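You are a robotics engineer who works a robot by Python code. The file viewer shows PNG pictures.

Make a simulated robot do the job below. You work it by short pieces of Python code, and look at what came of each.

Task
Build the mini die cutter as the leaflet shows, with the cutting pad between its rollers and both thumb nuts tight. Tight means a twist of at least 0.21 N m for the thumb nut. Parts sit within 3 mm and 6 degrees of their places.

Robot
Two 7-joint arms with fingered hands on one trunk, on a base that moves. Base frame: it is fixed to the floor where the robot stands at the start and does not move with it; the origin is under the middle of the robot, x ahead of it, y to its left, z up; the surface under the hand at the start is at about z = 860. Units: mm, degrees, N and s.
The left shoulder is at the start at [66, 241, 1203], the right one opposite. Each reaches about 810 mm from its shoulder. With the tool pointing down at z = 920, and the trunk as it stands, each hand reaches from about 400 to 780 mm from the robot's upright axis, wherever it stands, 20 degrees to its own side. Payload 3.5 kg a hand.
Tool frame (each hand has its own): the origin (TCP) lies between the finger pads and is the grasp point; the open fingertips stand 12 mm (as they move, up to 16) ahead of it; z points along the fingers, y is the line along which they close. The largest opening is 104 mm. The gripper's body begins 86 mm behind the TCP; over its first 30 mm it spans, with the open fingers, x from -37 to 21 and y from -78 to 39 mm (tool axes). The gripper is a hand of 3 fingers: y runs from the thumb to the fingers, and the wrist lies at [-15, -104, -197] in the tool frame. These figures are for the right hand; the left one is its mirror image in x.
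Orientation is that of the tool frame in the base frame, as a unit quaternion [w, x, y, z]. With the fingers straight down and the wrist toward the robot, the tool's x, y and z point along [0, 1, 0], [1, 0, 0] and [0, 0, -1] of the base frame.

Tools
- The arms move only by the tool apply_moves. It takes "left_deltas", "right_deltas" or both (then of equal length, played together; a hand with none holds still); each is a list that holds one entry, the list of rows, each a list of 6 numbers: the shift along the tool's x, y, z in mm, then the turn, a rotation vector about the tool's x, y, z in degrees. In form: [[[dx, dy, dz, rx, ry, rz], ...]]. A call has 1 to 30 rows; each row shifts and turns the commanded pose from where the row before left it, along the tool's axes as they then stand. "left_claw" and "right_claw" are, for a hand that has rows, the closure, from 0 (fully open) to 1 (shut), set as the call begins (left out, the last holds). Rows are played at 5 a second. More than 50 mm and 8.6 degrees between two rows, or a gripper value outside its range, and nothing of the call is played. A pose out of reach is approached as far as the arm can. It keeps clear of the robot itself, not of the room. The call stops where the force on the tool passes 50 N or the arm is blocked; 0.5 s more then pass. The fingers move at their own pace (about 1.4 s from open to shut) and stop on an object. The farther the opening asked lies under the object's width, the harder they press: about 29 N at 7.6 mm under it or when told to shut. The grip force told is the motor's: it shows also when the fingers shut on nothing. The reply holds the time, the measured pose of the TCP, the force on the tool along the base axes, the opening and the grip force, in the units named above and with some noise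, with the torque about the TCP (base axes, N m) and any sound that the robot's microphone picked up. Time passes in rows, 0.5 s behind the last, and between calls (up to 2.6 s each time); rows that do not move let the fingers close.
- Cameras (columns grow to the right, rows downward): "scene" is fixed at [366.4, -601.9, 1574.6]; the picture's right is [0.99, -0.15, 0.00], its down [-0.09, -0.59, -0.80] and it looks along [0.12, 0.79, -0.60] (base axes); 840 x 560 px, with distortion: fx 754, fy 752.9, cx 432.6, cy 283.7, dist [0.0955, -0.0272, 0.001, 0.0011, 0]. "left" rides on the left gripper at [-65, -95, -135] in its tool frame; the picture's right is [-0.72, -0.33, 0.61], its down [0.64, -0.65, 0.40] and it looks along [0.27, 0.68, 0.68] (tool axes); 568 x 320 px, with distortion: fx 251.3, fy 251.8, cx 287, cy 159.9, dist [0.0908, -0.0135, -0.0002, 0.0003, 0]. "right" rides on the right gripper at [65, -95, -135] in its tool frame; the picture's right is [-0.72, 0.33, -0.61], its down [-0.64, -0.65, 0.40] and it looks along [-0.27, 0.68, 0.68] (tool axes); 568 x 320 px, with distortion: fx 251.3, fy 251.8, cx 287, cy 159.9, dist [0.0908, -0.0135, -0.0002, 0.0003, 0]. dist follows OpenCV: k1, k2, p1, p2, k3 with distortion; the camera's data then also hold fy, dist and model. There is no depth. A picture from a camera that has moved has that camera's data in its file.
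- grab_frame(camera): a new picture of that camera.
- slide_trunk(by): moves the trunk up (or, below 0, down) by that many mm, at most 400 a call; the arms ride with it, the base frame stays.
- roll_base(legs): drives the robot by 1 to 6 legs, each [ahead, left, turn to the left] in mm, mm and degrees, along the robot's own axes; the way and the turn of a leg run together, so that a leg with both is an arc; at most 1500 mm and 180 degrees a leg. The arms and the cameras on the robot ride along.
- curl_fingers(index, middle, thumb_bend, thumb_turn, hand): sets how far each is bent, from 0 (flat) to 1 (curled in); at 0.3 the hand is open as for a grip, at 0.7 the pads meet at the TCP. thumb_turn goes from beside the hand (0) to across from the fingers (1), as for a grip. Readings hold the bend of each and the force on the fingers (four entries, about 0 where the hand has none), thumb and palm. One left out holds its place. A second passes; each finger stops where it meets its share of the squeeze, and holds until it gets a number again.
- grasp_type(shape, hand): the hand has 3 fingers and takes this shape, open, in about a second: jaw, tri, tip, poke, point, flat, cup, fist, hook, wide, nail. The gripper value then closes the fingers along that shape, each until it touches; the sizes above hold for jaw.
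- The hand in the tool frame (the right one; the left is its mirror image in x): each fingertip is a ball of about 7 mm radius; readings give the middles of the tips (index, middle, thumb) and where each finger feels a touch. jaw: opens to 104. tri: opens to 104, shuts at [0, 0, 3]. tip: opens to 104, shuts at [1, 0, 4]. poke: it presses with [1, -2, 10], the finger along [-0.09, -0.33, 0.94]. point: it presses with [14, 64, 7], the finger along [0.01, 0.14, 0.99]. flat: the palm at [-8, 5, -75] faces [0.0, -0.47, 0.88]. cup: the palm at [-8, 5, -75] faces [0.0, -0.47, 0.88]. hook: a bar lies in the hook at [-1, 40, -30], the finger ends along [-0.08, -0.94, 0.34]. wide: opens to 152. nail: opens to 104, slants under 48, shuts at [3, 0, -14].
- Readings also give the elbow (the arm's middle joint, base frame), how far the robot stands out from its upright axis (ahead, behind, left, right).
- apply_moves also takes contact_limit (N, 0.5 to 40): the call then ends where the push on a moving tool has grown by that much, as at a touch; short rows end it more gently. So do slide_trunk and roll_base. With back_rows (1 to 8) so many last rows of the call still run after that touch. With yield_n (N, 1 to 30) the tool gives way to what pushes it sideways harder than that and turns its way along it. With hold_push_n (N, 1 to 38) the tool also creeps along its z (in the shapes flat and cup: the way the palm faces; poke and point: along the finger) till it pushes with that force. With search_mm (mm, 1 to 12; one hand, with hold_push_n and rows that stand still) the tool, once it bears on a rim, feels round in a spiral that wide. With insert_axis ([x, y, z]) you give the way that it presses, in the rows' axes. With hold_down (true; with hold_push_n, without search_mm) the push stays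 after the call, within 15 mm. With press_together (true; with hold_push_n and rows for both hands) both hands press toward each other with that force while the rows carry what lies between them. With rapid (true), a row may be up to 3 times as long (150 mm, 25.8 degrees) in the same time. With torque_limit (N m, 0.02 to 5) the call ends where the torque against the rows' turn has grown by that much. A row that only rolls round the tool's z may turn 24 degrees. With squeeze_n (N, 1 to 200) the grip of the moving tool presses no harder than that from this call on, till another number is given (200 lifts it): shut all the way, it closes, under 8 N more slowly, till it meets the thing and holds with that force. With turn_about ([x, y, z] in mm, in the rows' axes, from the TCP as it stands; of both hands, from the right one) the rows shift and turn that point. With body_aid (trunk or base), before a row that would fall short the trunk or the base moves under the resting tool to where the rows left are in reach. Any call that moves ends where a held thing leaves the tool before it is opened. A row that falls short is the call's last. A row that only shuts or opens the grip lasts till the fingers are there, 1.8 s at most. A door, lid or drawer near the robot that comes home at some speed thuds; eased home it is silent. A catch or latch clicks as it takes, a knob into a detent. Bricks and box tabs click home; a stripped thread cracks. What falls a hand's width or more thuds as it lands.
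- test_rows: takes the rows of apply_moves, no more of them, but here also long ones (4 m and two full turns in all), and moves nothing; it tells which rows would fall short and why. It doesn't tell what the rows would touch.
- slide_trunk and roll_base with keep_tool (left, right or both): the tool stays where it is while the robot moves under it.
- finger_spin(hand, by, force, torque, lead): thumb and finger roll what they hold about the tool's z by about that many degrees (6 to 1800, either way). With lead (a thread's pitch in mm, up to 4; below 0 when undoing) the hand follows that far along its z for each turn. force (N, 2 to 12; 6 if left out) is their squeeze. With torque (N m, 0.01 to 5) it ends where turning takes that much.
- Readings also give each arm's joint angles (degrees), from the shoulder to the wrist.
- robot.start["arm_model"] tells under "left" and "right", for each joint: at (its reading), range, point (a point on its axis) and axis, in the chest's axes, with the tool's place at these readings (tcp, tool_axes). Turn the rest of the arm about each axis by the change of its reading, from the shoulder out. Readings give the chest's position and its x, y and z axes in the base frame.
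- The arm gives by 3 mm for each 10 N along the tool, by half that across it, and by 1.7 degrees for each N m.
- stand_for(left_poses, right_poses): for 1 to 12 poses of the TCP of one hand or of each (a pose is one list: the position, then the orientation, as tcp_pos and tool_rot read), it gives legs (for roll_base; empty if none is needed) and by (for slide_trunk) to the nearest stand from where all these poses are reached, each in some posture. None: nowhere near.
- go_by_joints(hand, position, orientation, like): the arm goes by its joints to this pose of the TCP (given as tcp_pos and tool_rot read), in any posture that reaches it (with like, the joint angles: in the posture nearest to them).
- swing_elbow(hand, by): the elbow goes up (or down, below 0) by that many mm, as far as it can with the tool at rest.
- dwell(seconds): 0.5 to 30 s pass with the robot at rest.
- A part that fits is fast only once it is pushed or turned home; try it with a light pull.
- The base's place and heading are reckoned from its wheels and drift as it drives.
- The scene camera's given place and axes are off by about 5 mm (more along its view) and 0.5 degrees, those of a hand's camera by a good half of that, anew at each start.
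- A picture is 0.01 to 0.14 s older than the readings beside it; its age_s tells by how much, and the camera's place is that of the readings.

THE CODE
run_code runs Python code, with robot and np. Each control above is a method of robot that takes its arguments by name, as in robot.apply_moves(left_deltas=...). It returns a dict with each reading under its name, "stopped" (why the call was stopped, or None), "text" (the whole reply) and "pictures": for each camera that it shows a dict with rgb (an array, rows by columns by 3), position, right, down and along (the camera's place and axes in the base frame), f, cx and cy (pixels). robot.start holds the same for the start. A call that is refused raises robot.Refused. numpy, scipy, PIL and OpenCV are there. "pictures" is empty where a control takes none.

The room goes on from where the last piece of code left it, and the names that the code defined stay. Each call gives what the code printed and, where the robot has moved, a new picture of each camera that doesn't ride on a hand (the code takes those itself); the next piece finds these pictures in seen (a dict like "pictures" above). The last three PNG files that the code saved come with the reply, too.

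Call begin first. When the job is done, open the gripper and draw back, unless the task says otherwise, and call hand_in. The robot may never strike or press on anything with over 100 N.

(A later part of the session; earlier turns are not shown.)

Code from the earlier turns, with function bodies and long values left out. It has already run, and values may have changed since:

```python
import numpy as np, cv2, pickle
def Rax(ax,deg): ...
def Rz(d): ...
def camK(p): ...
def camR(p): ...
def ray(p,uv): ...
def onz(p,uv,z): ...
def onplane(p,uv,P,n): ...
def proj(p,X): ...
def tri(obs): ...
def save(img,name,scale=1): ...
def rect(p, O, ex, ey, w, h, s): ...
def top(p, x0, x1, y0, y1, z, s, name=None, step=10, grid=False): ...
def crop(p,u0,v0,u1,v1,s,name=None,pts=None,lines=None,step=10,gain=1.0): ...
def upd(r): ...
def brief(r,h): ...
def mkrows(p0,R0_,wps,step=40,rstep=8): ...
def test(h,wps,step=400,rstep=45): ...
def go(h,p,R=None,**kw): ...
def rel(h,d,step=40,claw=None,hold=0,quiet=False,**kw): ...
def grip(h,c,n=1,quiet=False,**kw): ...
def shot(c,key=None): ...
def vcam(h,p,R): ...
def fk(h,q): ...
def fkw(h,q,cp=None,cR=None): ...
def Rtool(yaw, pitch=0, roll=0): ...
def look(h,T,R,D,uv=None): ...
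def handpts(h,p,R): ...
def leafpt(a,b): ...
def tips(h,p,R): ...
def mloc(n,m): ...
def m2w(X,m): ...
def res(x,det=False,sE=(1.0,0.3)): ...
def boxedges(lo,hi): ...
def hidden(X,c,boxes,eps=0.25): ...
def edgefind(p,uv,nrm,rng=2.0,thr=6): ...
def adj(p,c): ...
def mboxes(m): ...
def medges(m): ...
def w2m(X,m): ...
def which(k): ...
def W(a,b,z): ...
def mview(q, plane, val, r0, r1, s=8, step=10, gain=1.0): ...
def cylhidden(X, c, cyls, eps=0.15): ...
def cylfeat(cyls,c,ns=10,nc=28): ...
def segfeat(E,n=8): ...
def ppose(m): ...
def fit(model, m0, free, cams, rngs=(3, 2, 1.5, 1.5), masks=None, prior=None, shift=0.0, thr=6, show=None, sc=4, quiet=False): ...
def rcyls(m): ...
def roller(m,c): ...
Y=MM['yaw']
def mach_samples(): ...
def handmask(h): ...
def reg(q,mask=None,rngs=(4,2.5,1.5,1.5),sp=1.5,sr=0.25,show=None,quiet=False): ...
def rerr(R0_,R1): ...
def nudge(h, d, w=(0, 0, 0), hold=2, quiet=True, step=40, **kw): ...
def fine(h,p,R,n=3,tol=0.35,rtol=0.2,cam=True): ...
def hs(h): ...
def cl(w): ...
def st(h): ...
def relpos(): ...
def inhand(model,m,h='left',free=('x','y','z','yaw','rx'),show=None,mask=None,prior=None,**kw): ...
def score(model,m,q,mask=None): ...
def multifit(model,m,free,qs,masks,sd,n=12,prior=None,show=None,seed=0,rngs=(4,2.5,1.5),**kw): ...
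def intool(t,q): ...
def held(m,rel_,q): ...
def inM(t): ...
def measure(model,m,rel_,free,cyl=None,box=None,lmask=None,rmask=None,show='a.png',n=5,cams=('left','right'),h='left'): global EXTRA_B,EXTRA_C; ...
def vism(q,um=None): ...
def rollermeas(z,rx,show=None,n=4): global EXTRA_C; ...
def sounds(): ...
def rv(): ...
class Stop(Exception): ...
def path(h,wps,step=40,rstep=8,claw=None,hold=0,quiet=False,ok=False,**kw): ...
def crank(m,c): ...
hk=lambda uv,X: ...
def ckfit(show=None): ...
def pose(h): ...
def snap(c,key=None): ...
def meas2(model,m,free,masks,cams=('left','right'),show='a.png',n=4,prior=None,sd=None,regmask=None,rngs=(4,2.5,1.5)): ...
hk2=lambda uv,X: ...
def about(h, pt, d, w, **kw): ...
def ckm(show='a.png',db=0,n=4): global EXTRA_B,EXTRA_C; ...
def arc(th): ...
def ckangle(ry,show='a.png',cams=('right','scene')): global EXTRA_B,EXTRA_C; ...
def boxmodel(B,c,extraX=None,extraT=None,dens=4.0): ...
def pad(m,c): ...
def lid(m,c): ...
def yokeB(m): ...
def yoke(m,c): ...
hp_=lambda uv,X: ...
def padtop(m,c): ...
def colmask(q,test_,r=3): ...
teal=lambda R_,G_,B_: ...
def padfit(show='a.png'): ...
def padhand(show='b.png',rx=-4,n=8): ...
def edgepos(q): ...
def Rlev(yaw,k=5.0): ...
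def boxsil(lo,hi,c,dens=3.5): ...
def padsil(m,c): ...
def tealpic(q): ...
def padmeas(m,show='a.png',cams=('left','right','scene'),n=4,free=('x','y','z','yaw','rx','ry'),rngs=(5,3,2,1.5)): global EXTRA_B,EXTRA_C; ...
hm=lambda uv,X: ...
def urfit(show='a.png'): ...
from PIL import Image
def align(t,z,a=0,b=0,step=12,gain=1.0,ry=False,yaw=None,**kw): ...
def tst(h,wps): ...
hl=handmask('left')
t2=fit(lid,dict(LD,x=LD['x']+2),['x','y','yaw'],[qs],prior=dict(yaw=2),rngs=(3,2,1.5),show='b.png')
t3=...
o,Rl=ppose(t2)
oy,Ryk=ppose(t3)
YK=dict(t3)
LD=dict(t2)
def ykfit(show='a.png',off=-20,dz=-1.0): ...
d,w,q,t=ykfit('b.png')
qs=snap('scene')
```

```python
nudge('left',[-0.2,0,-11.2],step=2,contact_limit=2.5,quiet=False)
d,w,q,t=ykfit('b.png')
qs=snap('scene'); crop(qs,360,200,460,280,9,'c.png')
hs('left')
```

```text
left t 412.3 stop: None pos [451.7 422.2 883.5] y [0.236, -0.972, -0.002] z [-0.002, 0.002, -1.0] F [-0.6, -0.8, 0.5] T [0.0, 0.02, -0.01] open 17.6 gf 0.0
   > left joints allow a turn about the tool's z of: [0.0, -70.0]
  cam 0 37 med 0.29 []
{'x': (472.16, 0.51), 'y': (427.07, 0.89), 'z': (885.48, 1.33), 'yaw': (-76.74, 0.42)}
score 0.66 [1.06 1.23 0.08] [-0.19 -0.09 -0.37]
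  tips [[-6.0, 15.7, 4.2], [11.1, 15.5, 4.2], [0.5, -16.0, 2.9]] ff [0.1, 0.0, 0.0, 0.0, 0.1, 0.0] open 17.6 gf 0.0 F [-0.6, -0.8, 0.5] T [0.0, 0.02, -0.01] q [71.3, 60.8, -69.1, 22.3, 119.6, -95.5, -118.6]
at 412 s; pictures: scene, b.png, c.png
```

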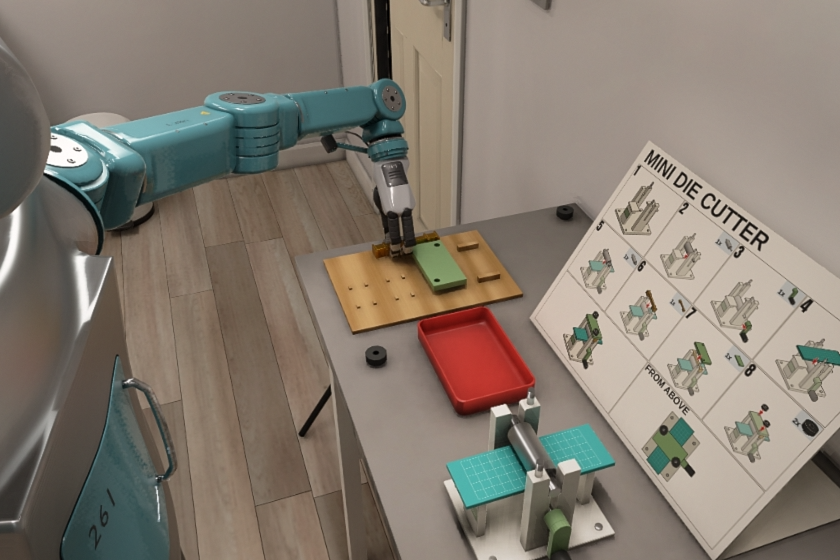

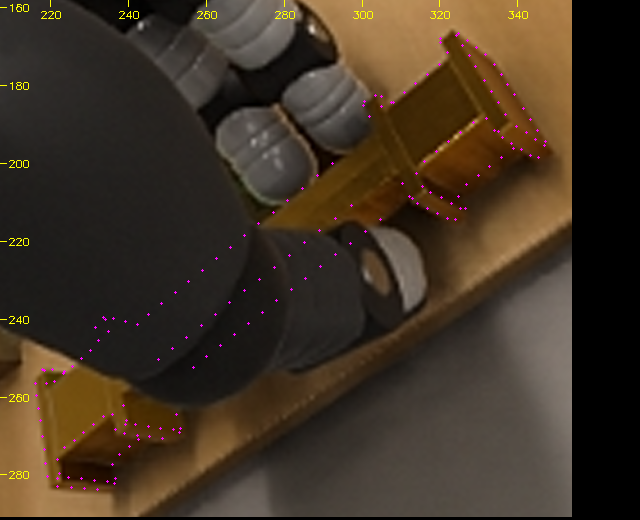

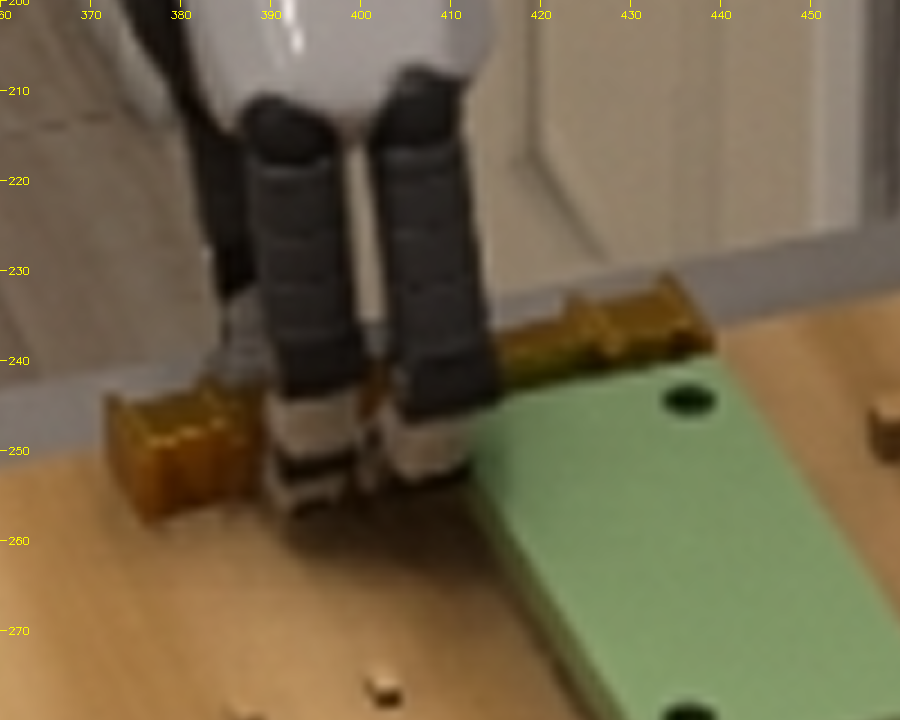

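```python
nudge('left',[0.4,0.8,-0.5],step=2,hold=1,quiet=False)
grip('left',1.0,2,squeeze_n=14)
hs('left')
nudge('left',[0,0,12],step=3,hold=2,quiet=False)
hs('left')
q=snap('left'); hl=handmask('left')
t=fit(yoke,dict(YK,z=896),['x','y','z','yaw','rx','ry'],[q],masks=[hl],prior=dict(x=2,y=2,z=2,yaw=2,rx=2,ry=3),rngs=(6,4,3,2,1.5),show='b.png')
HY=intool(t,q)
qs=snap('scene'); crop(qs,360,200,460,280,9,'c.png')
```

```text
left t 412.9 stop: None pos [451.  424.2 882. ] y [0.236, -0.972, -0.002] z [-0.002, 0.002, -1.0] F [0.1, -0.7, 0.3] T [0.01, -0.01, -0.01] open 17.6 gf 0.1
   > left joints allow a turn about the tool's z of: [0.0, -70.0]
left t 414.2 stop: None pos [451.1 423.7 882.2] y [0.236, -0.972, -0.002] z [-0.002, 0.002, -1.0] F [-0.6, -0.1, -0.3] T [-0.01, 0.01, -0.02] open 6.2 gf 14.1
   > left joints allow a turn about the tool's z of: [0.0, -70.0]
  tips [[-6.2, 9.7, 3.9], [11.1, 9.0, 3.8], [-0.2, -11.3, 1.6]] ff [8.1, 4.9, 0.0, 0.1, 12.6, 0.1] open 6.2 gf 14.1 F [-0.6, -0.1, -0.3] T [-0.01, 0.01, -0.02] q [71.7, 59.9, -69.2, 20.4, 119.2, -96.0, -119.6]
left t 415.5 stop: None pos [451.5 424.3 895.2] y [0.236, -0.972, -0.004] z [-0.004, 0.003, -1.0] F [0.0, 0.1, -1.0] T [-0.03, 0.06, -0.03] open 6.6 gf 14.2
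   > left joints allow a turn about the tool's z of: [0.0, -70.0]
  tips [[-6.4, 7.9, 3.4], [11.1, 9.0, 3.8], [-0.6, -10.7, 3.4]] ff [8.3, 4.4, 0.1, 0.0, 12.8, 0.0] open 6.6 gf 14.2 F [0.0, 0.1, -1.0] T [-0.03, 0.06, -0.03] q [72.0, 62.4, -68.6, 25.3, 119.2, -95.9, -116.6]
  cam 0 35 med 0.76 []
{'x': (469.21, 0.81), 'y': (427.25, 1.37), 'z': (900.62, 2.2), 'yaw': (-71.61, 0.7), 'rx': (6.65, 0.99), 'ry': (14.61, 2.38)}
in tool [18.75 -1.38 -5.78] rot [ 6.15 14.58  5.51]
at 416 s; pictures: scene, b.png, c.png
```

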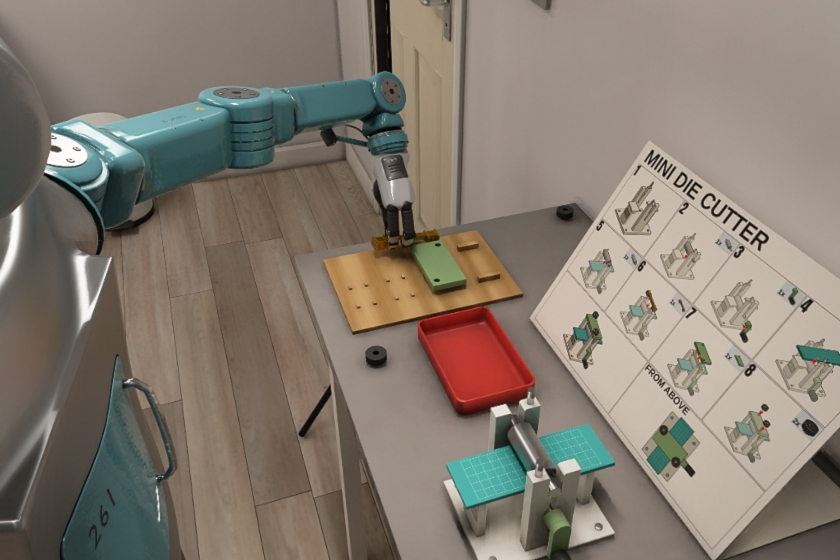

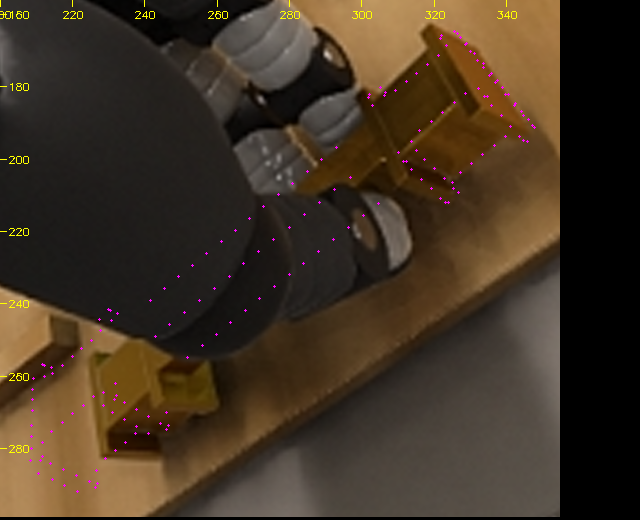

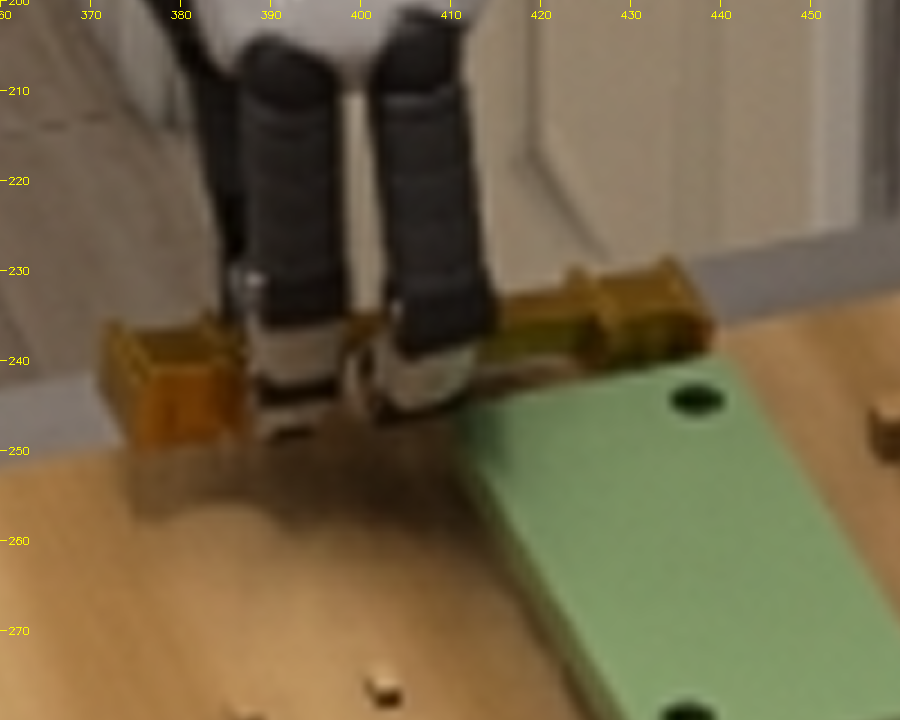

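```python
def ymask(uv,X):  # hide what the fingers cover in the scene picture
    return ~((uv[:,0]>385)&(uv[:,0]<416))
t=multifit(yoke,dict(YK,z=893,rx=-5,ry=5),['x','y','z','yaw','rx','ry'],[q,qs],[hl,ymask],dict(x=1.5,y=1.5,z=2,yaw=2,rx=2,ry=7),n=25,prior=dict(x=4,y=4,z=4,yaw=5,rx=5,ry=20),show='a.png')
HY=intool(t,q)
crop(q,210,150,360,300,6,'b.png',gain=1.8)
```

```text
score 0.65
  cam 0 29 med 0.15 []
  cam 1 109 med 0.35 []
{'x': (471.77, 0.09), 'y': (426.85, 0.27), 'z': (894.9, 0.22), 'yaw': (-76.35, 0.29), 'rx': (-6.45, 0.2), 'ry': (1.84, 0.91)}
in tool [21.16 -0.35 -0.06] rot [-6.3   1.57 -0.2 ]
at 416 s; pictures: a.png, b.png
```

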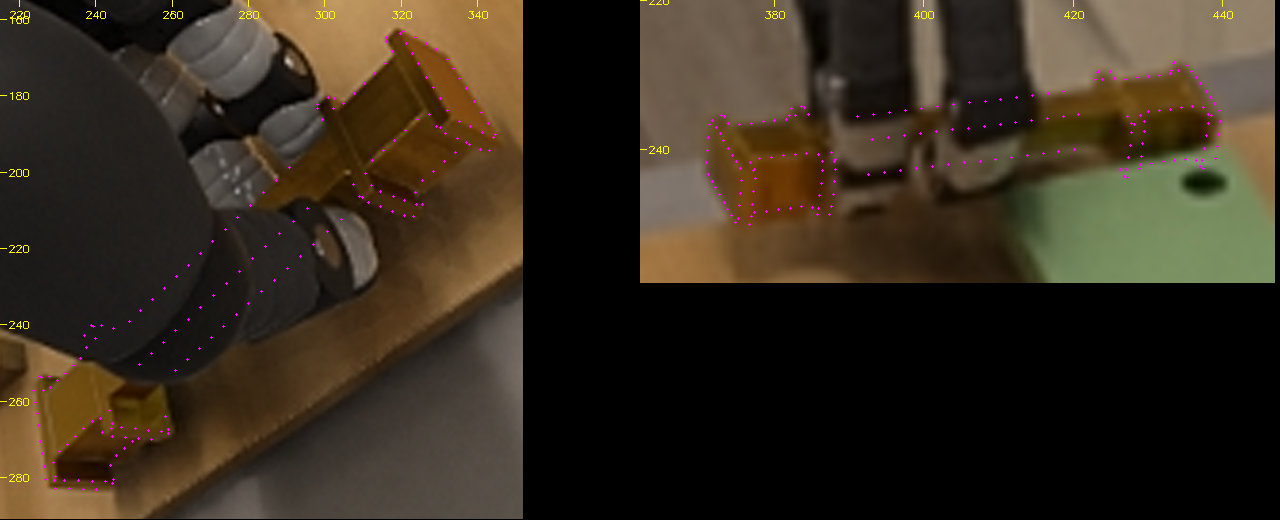

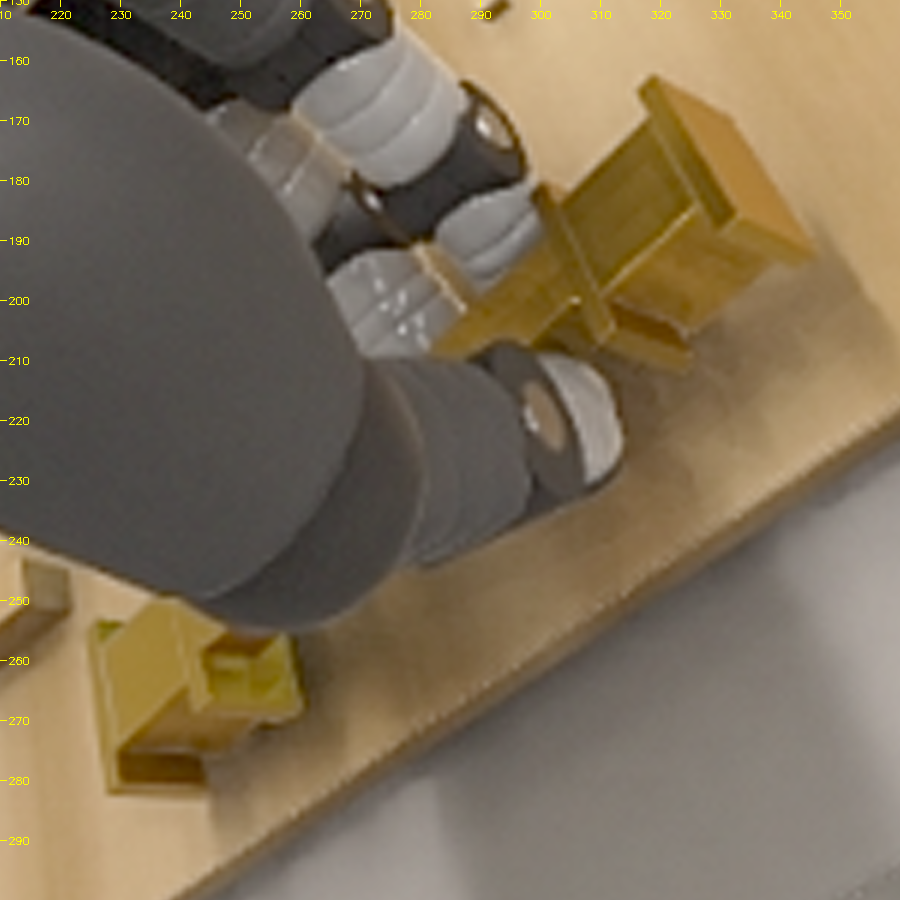

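```python
uy=ppose(YK)[1][:,1]
nudge('left',-35*uy,step=9,hold=1,quiet=False)
nudge('left',[0,0,-12.3],step=2,hold=2,contact_limit=4,quiet=False)
hs('left')
q=snap('left'); qs=snap('scene'); hl=handmask('left')
crop(qs,340,205,440,285,9,'c.png')
m0=dict(YK,x=YK['x']-35*uy[0],y=YK['y']-35*uy[1])
t=multifit(yoke,m0,['x','y','z','yaw','rx','ry'],[q,qs],[hl,lambda uv,X:~((uv[:,0]>365)&(uv[:,0]<396))],dict(x=1.5,y=1.5,z=1,yaw=1,rx=2,ry=2),n=12,prior=dict(x=4,y=4,z=4,yaw=5,rx=5,ry=10),show='a.png')
_=intool(t,q)
```

```text
left t 416.7 stop: None pos [417.4 416.9 893.9] y [0.234, -0.972, -0.006] z [-0.005, 0.005, -1.0] F [0.2, 0.4, -1.8] T [0.01, 0.06, 0.0] open 6.6 gf 13.9
   > left joints allow a turn about the tool's z of: [60.0, -70.0]
left t 418.7 stop: None pos [417.8 416.8 883.4] y [0.234, -0.972, -0.004] z [-0.004, 0.004, -1.0] F [0.2, 1.2, -0.6] T [0.02, -0.02, 0.0] open 7.9 gf 14.2
   > left joints allow a turn about the tool's z of: [30.0, -70.0]
  tips [[-6.4, 7.9, 3.4], [10.7, 9.1, 3.5], [0.2, -11.5, 2.1]] ff [7.5, 5.8, 0.0, 0.0, 13.0, 0.0] open 7.9 gf 14.2 F [0.2, 1.2, -0.6] T [0.02, -0.02, 0.0] q [60.6, 74.2, -66.3, 46.7, 126.5, -87.3, -111.6]
score 0.62
  cam 0 34 med 0.24 []
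  cam 1 97 med 0.26 []
{'x': (437.81, 0.07), 'y': (419.84, 0.28), 'z': (883.9, 0.22), 'yaw': (-78.3, 0.3), 'rx': (-0.28, 0.23), 'ry': (4.69, 0.9)}
in tool [21.08  1.3  -0.97] rot [-0.15  4.53 -1.93]
at 419 s; pictures: scene, c.png, a.png
```

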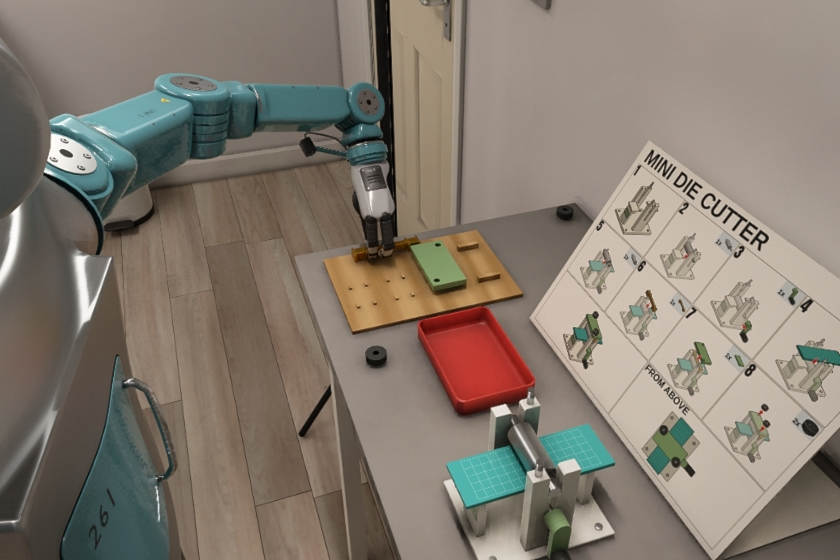

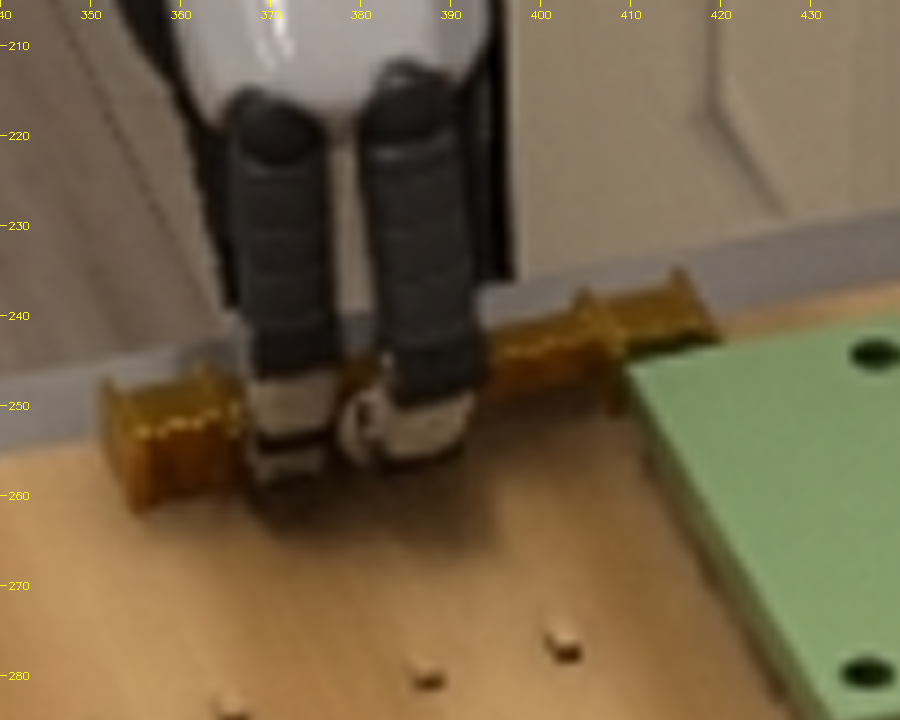

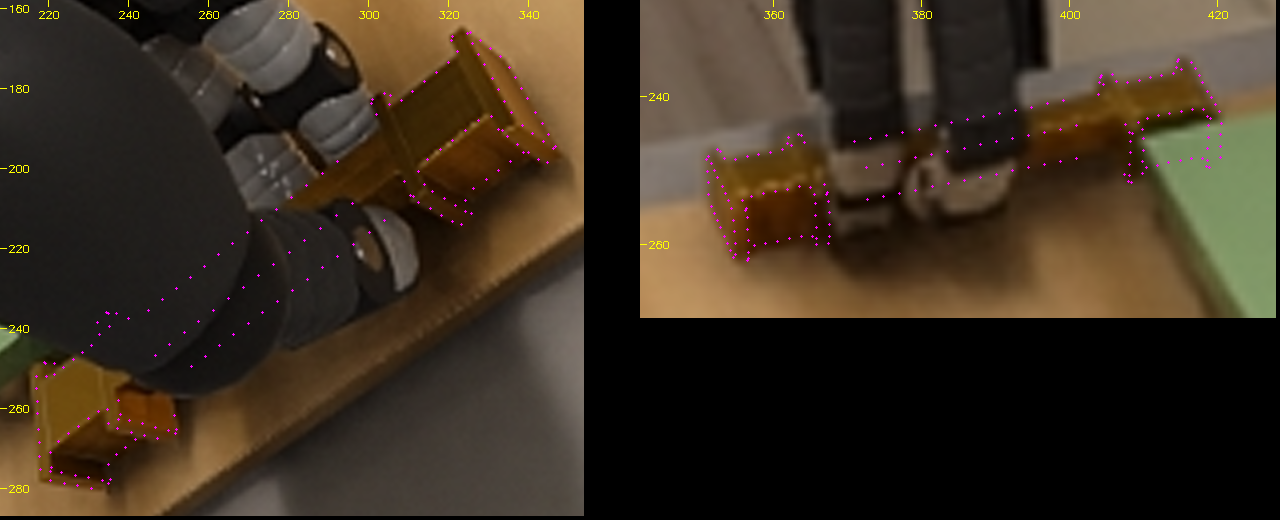

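```python
grip('left',cl(19),2)
nudge('left',[0,0,8],step=4,hold=0,contact_limit=3,quiet=False)
YK=dict(t,rx=0,ry=0)
oy,Ryk=ppose(YK)
nudge('left',Ryk@np.array([25,10,45]),step=15,hold=2,quiet=False)
q1=snap('left','yk2')
nudge('left',Ryk@np.array([0,30,0]),step=15,hold=2,quiet=False)
q2=snap('left','yk3'); qs=snap('scene','yks2'); hl=handmask('left')
t=multifit(yoke,YK,['x','y','z','yaw'],[q1,q2,qs],[hl,hl,None],dict(x=1,y=1,z=1,yaw=1),n=6,prior=dict(x=4,y=4,z=4,yaw=5),show='a.png')
uv=proj(q2,np.array([oy])) if False else None
Image.fromarray(q2['rgb']).resize((1136,640),Image.BICUBIC).save('c.png')
```

```text
left t 420.1 stop: None pos [417.8 416.7 883.5] y [0.238, -0.971, -0.004] z [-0.002, 0.004, -1.0] F [-0.2, 0.0, 0.2] T [0.03, 0.0, 0.01] open 20.3 gf 0.1
   > left joints allow a turn about the tool's z of: [30.0, -70.0]
left t 420.9 stop: None pos [418.  416.2 888.3] y [0.234, -0.972, -0.004] z [-0.002, 0.004, -1.0] F [-0.4, -0.6, -0.1] T [-0.01, -0.03, 0.01] open 20.3 gf 0.0
   > left joints allow a turn about the tool's z of: [40.0, -70.0]
left t 422.1 stop: None pos [431.6 393.4 935.5] y [0.238, -0.971, -0.006] z [-0.005, 0.005, -1.0] F [-0.4, 0.3, -0.7] T [-0.03, -0.02, 0.03] open 20.3 gf 0.0
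   > left joints allow a turn about the tool's z of: [80.0, -70.0]
left t 423.2 stop: None pos [464.  399.1 935.2] y [0.236, -0.972, 0.002] z [-0.002, -0.002, -1.0] F [-0.4, 0.1, -0.1] T [0.02, 0.0, 0.0] open 20.3 gf 0.0
   > left joints allow a turn about the tool's z of: [20.0, -270.0]
score 0.61
  cam 0 95 med 0.51 []
  cam 1 136 med 0.29 []
  cam 2 140 med 0.31 []
{'x': (437.68, 0.05), 'y': (419.74, 0.04), 'z': (883.98, 0.1), 'yaw': (-78.41, 0.06)}
at 423 s; pictures: scene, a.png, c.png
```

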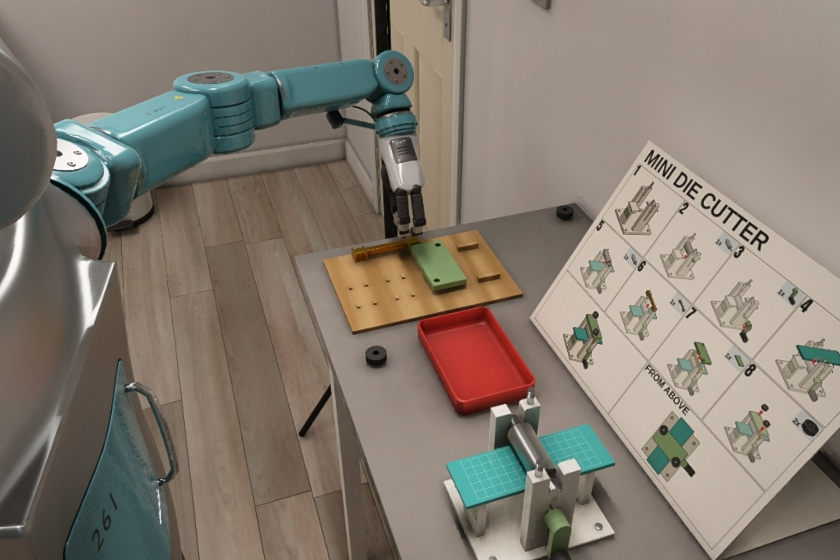

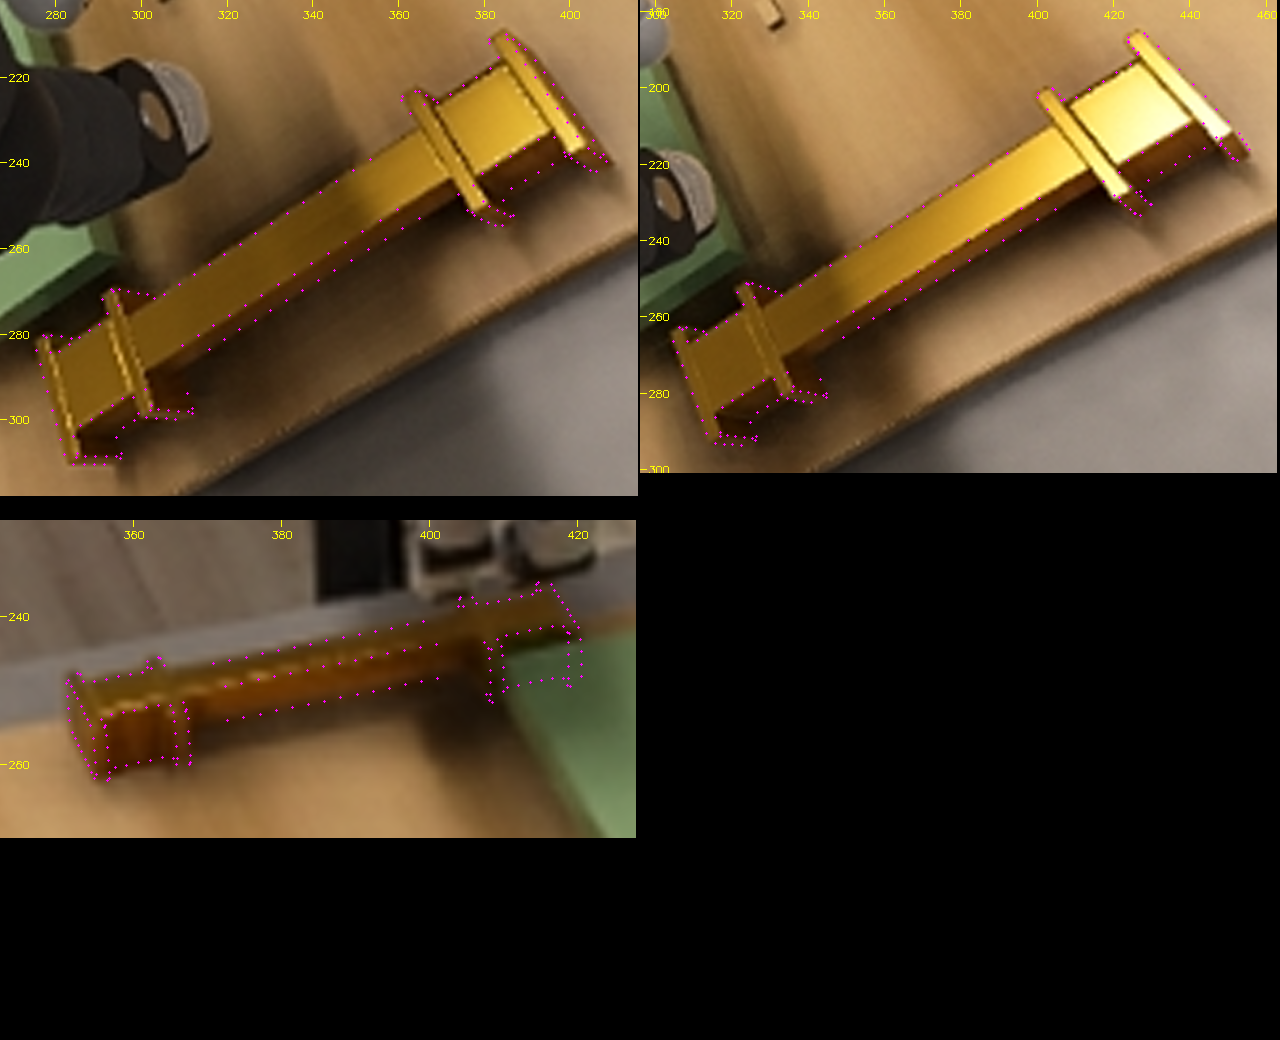

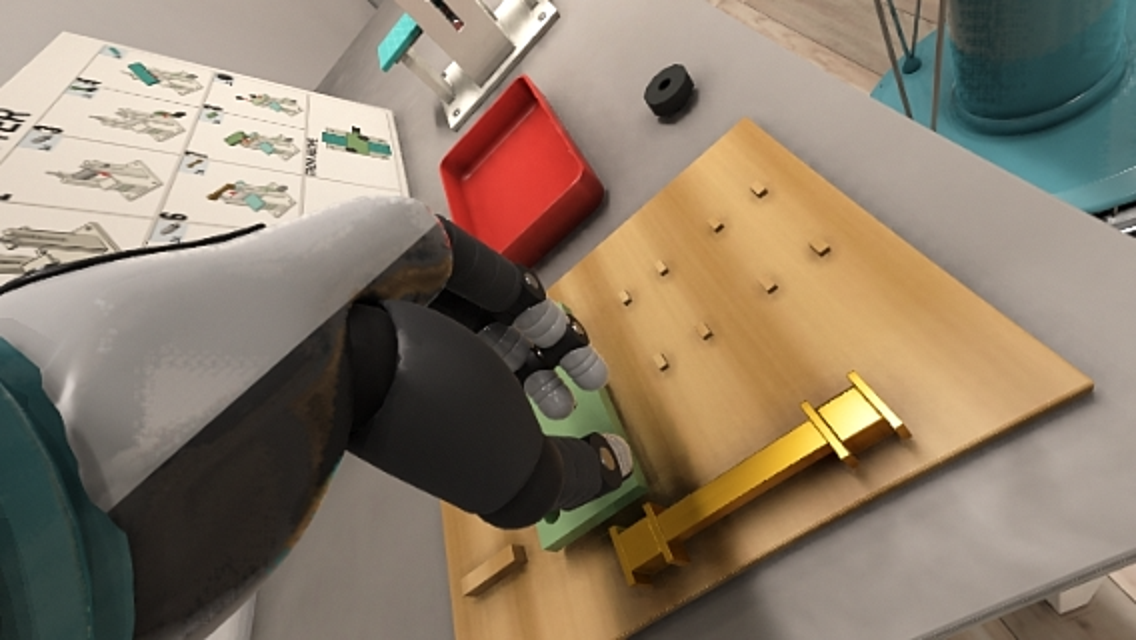

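```python
YK=dict(t)
d,w,q,t=ykfit(off=-1)
nudge('left',d+[0,0,16],w,step=12,contact_limit=3,quiet=False)
d,w,q,t=ykfit('b.png',off=-1)
nudge('left',[d[0],d[1],-8],w*0.5,step=4,contact_limit=3,quiet=False)
d,w,q,t=ykfit('c.png',off=-1)
```

```text
cam 0 133 med 0.24 []
{'x': (438.13, 0.06), 'y': (419.57, 0.08), 'z': (883.3, 0.24), 'yaw': (-78.45, 0.09)}
score 0.74 [-26.98  22.06 -52.54] [ 0.06 -0.16 -2.12]
left t 425.8 stop: None pos [435.3 422.1 898.6] y [0.201, -0.98, -0.0] z [-0.002, -0.0, -1.0] F [0.6, 0.1, 1.3] T [-0.02, -0.02, -0.03] open 20.3 gf 0.0
   > left joints allow a turn about the tool's z of: [10.0, -70.0]
  cam 0 73 med 0.22 []
{'x': (437.19, 0.14), 'y': (419.51, 0.35), 'z': (884.31, 0.52), 'yaw': (-78.45, 0.23)}
score 0.76 [  1.61  -0.61 -16.69] [ 0.   -0.21  0.02]
left t 427.0 stop: None pos [436.1 422.3 890.1] y [0.201, -0.98, -0.0] z [-0.004, -0.0, -1.0] F [0.4, 0.6, 0.0] T [0.02, -0.04, -0.01] open 20.3 gf 0.0
   > left joints allow a turn about the tool's z of: [10.0, -70.0]
  cam 0 71 med 0.26 []
{'x': (437.9, 0.13), 'y': (418.15, 0.35), 'z': (884.2, 0.5), 'yaw': (-78.43, 0.24)}
score 0.71 [-0.21 -0.34 -8.24] [ 0.01 -0.19  0.04]
at 427 s; pictures: scene, a.png, b.png, c.png
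```

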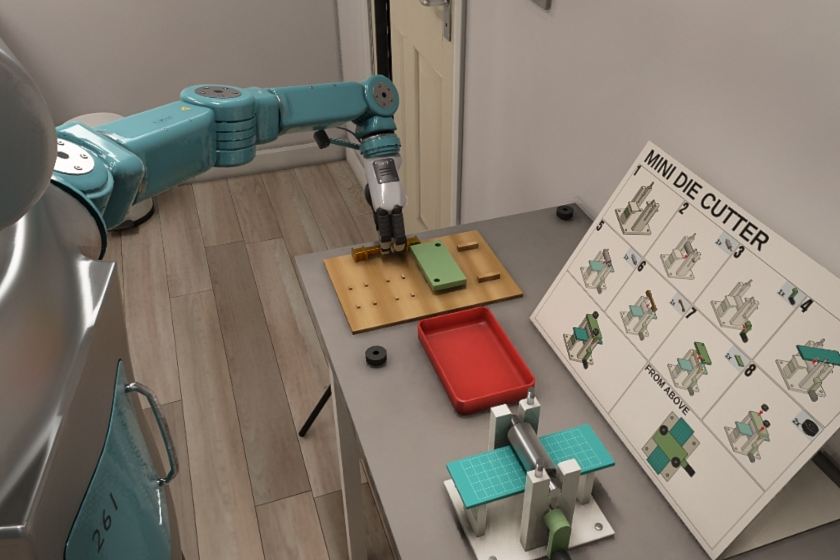

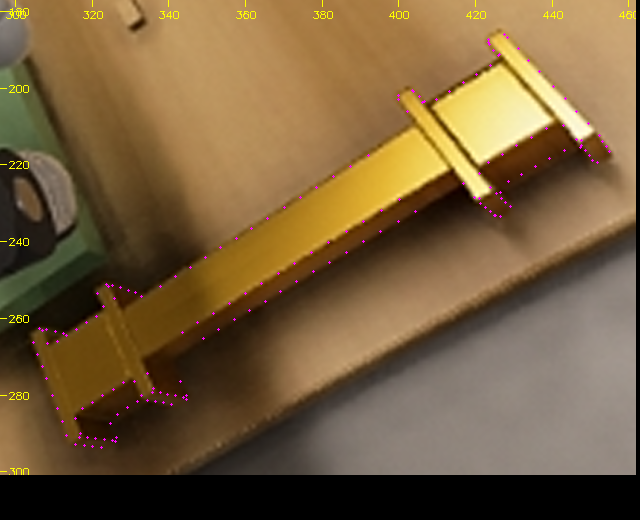

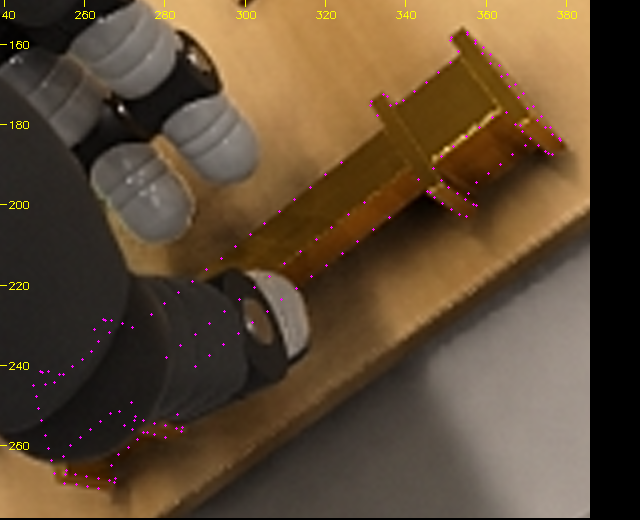

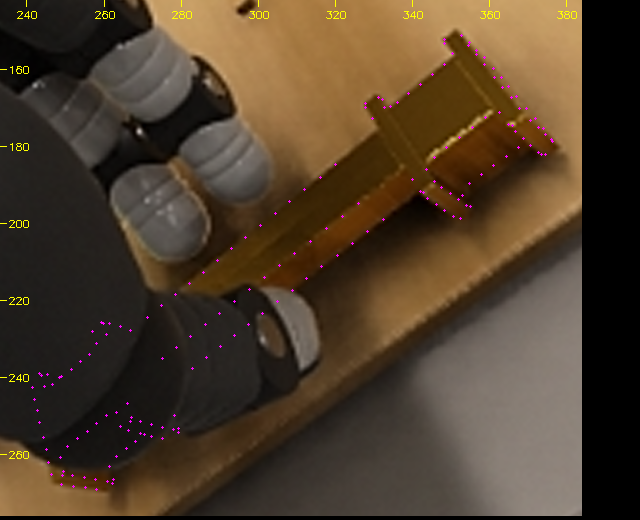

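```python
nudge('left',[0,-0.2,-8.3],step=3,contact_limit=3,quiet=False)
d,w,q,t=ykfit('c.png',off=-1)
grip('left',1.0,2,squeeze_n=18)
hs('left')
nudge('left',[0,0,25],step=5,hold=2,quiet=False)
hs('left')
q=snap('left'); qs=snap('scene'); hl=handmask('left')
t=multifit(yoke,dict(YK,z=909),['x','y','z','yaw','rx','ry'],[q,qs],[hl,lambda uv,X:~((uv[:,0]>376)&(uv[:,0]<408))],dict(x=1.5,y=1.5,z=1,yaw=1,rx=2,ry=3),n=15,prior=dict(x=4,y=4,z=4,yaw=5,rx=5,ry=10),show='a.png')
HY=intool(t,q)
```

```text
left t 428.2 stop: None pos [436.3 421.6 881.6] y [0.201, -0.98, -0.0] z [-0.004, -0.0, -1.0] F [1.2, 0.2, -0.2] T [-0.01, 0.0, 0.03] open 20.3 gf 0.1
   > left joints allow a turn about the tool's z of: [10.0, -70.0]
  cam 0 64 med 0.3 []
{'x': (437.55, 0.17), 'y': (420.09, 0.47), 'z': (883.1, 0.6), 'yaw': (-78.36, 0.28)}
score 0.68 [ 0.21 -0.25  0.51] [-0.05 -0.1   0.1 ]
left t 429.6 stop: None pos [436.3 421.9 881.4] y [0.201, -0.98, -0.0] z [-0.004, -0.0, -1.0] F [-0.3, 0.5, 0.3] T [0.0, 0.02, 0.01] open 5.7 gf 17.9
   > left joints allow a turn about the tool's z of: [10.0, -70.0]
  tips [[-6.2, 7.9, 4.0], [11.5, 7.6, 4.2], [-0.6, -10.9, 3.2]] ff [9.6, 6.1, 0.0, 0.1, 15.8, 0.0] open 5.7 gf 17.9 F [-0.3, 0.5, 0.3] T [0.0, 0.02, 0.01] q [66.9, 67.0, -66.3, 34.0, 121.0, -93.9, -115.9]
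left t 431.2 stop: None pos [436.7 421.7 907.3] y [0.201, -0.98, -0.0] z [-0.004, -0.0, -1.0] F [0.4, -0.5, -0.7] T [0.02, -0.02, 0.0] open 4.4 gf 17.9
   > left joints allow a turn about the tool's z of: [10.0, -70.0]
  tips [[-6.2, 7.9, 4.0], [11.5, 7.6, 4.2], [-0.6, -10.9, 3.2]] ff [9.8, 6.4, 0.0, 0.0, 16.1, 0.0] open 4.4 gf 17.9 F [0.4, -0.5, -0.7] T [0.02, -0.02, 0.0] q [68.9, 69.6, -65.3, 38.3, 120.0, -95.5, -112.4]
score 0.62
  cam 0 59 med 0.19 []
  cam 1 112 med 0.37 []
{'x': (437.83, 0.06), 'y': (420.17, 0.19), 'z': (909.8, 0.17), 'yaw': (-78.15, 0.23), 'rx': (-1.37, 0.2), 'ry': (3.64, 0.74)}
in tool [ 0.83  0.28 -1.43] rot [-1.24  3.77  0.25]
at 431 s; pictures: scene, c.png, a.png
```

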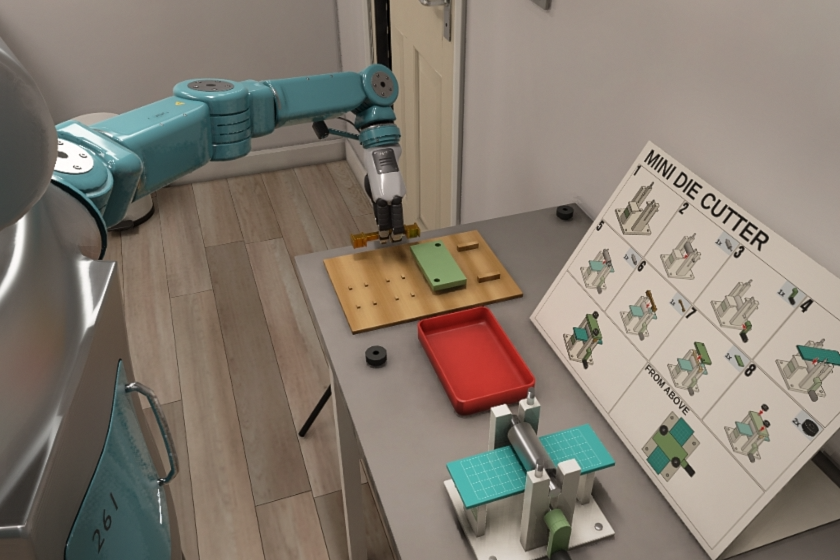

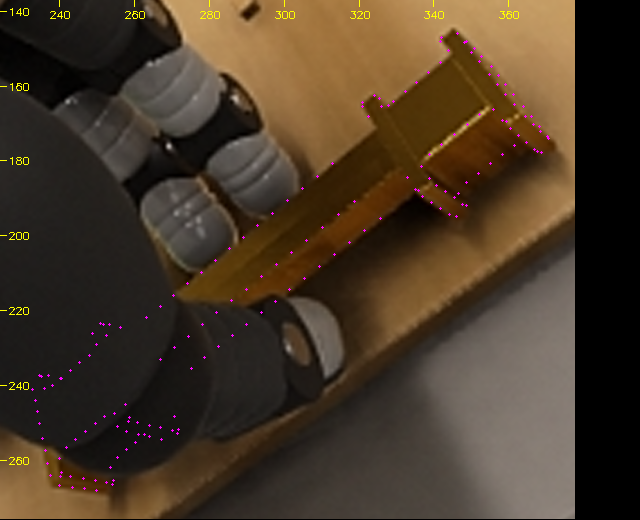

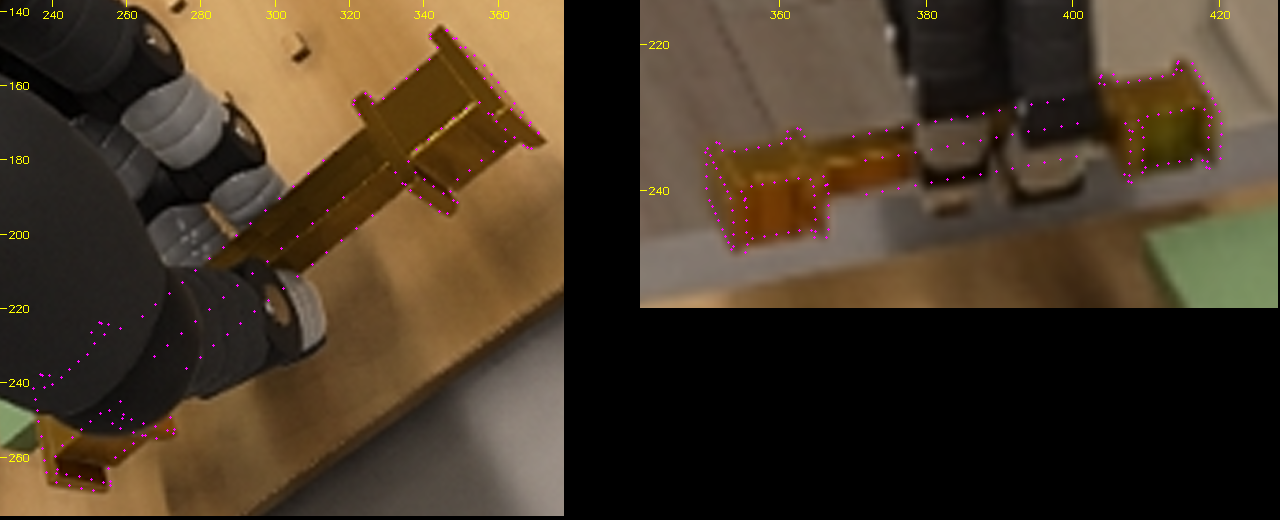

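```python
p0,Rn=pose('left')
wps=[(p0+[0,0,90],Rn),(np.array([480,250,1050.]),Rtool(-35,0)),(W(-10,40,1050),Rtool(Y,0)),(W(0,0,1035),Rtool(Y,0))]
if tst('left',wps):
    path('left',wps,step=30,rstep=6,hold=2)
hs('left')
def ymeas(rel,free=('x','y','z','yaw','rx','ry'),cams=('left','right','scene'),n=8):
    box=[(np.array(l,float),np.array(h,float)) for l,h in yokeB(YK)]
    return measure(yoke,YK,rel,list(free),box=box,lmask=handmask('left'),cams=cams,n=n)
t,qs=ymeas(HY); _=intool(t,qs[0])
```

```text
every row is in reach
left fingertips at the last pose, as now bent (base frame): [[552.0, -96.0, 1032.0], [549.0, -79.0, 1032.0], [532.0, -93.0, 1033.0]]
left t 436.6 stop: None pos [ 541.4  -92.3 1037.2] y [0.982, 0.189, 0.008] z [0.008, 0.001, -1.0] F [-0.7, 0.5, -1.9] T [-0.01, -0.03, 0.01] open 3.9 gf 17.7
   > left joints allow a turn about the tool's z of: [170.0, -120.0]
  tips [[-6.2, 7.9, 4.0], [11.5, 7.6, 4.2], [-0.6, -10.9, 3.2]] ff [9.4, 7.2, 0.0, 0.0, 16.6, 0.0] open 3.9 gf 17.7 F [-0.7, 0.5, -1.9] T [-0.01, -0.03, 0.01] q [91.8, 23.2, -77.5, 109.0, 50.2, -102.8, 87.9]
in frame: a -3.31 b 0.01 z 1037.25 yaw 0.10 rx -1.34 ry 3.38
reg n 187 med 0.13 [ 0.81 -0.75 -0.88 -0.   -0.01 -0.02] shift at machine (a,b,z) [-0.39 -1.31  0.4 ]
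reg n 231 med 0.25 [ 2.39 -0.57 -2.06  0.1   0.11  0.04] shift at machine (a,b,z) [-1.74 -2.    0.77]
reg n 245 med 0.2 [ 0.13  0.42  0.42 -0.    0.01  0.03] shift at machine (a,b,z) [ 0.07  0.12 -0.56]
score 0.57
  cam 0 68 med 0.27 []
  cam 1 146 med 0.33 []
  cam 2 104 med 0.34 []
{'x': (540.58, 0.07), 'y': (-94.09, 0.05), 'z': (1038.41, 0.07), 'yaw': (12.1, 0.08), 'rx': (0.21, 0.08), 'ry': (0.86, 0.41)}
in frame: a -5.03 b -1.39 z 1038.41 yaw 0.98 rx 0.21 ry 0.86
in tool [-0.58 -1.43 -2.6 ] rot [0.32 1.25 1.16]
at 437 s; pictures: scene, a.png
```

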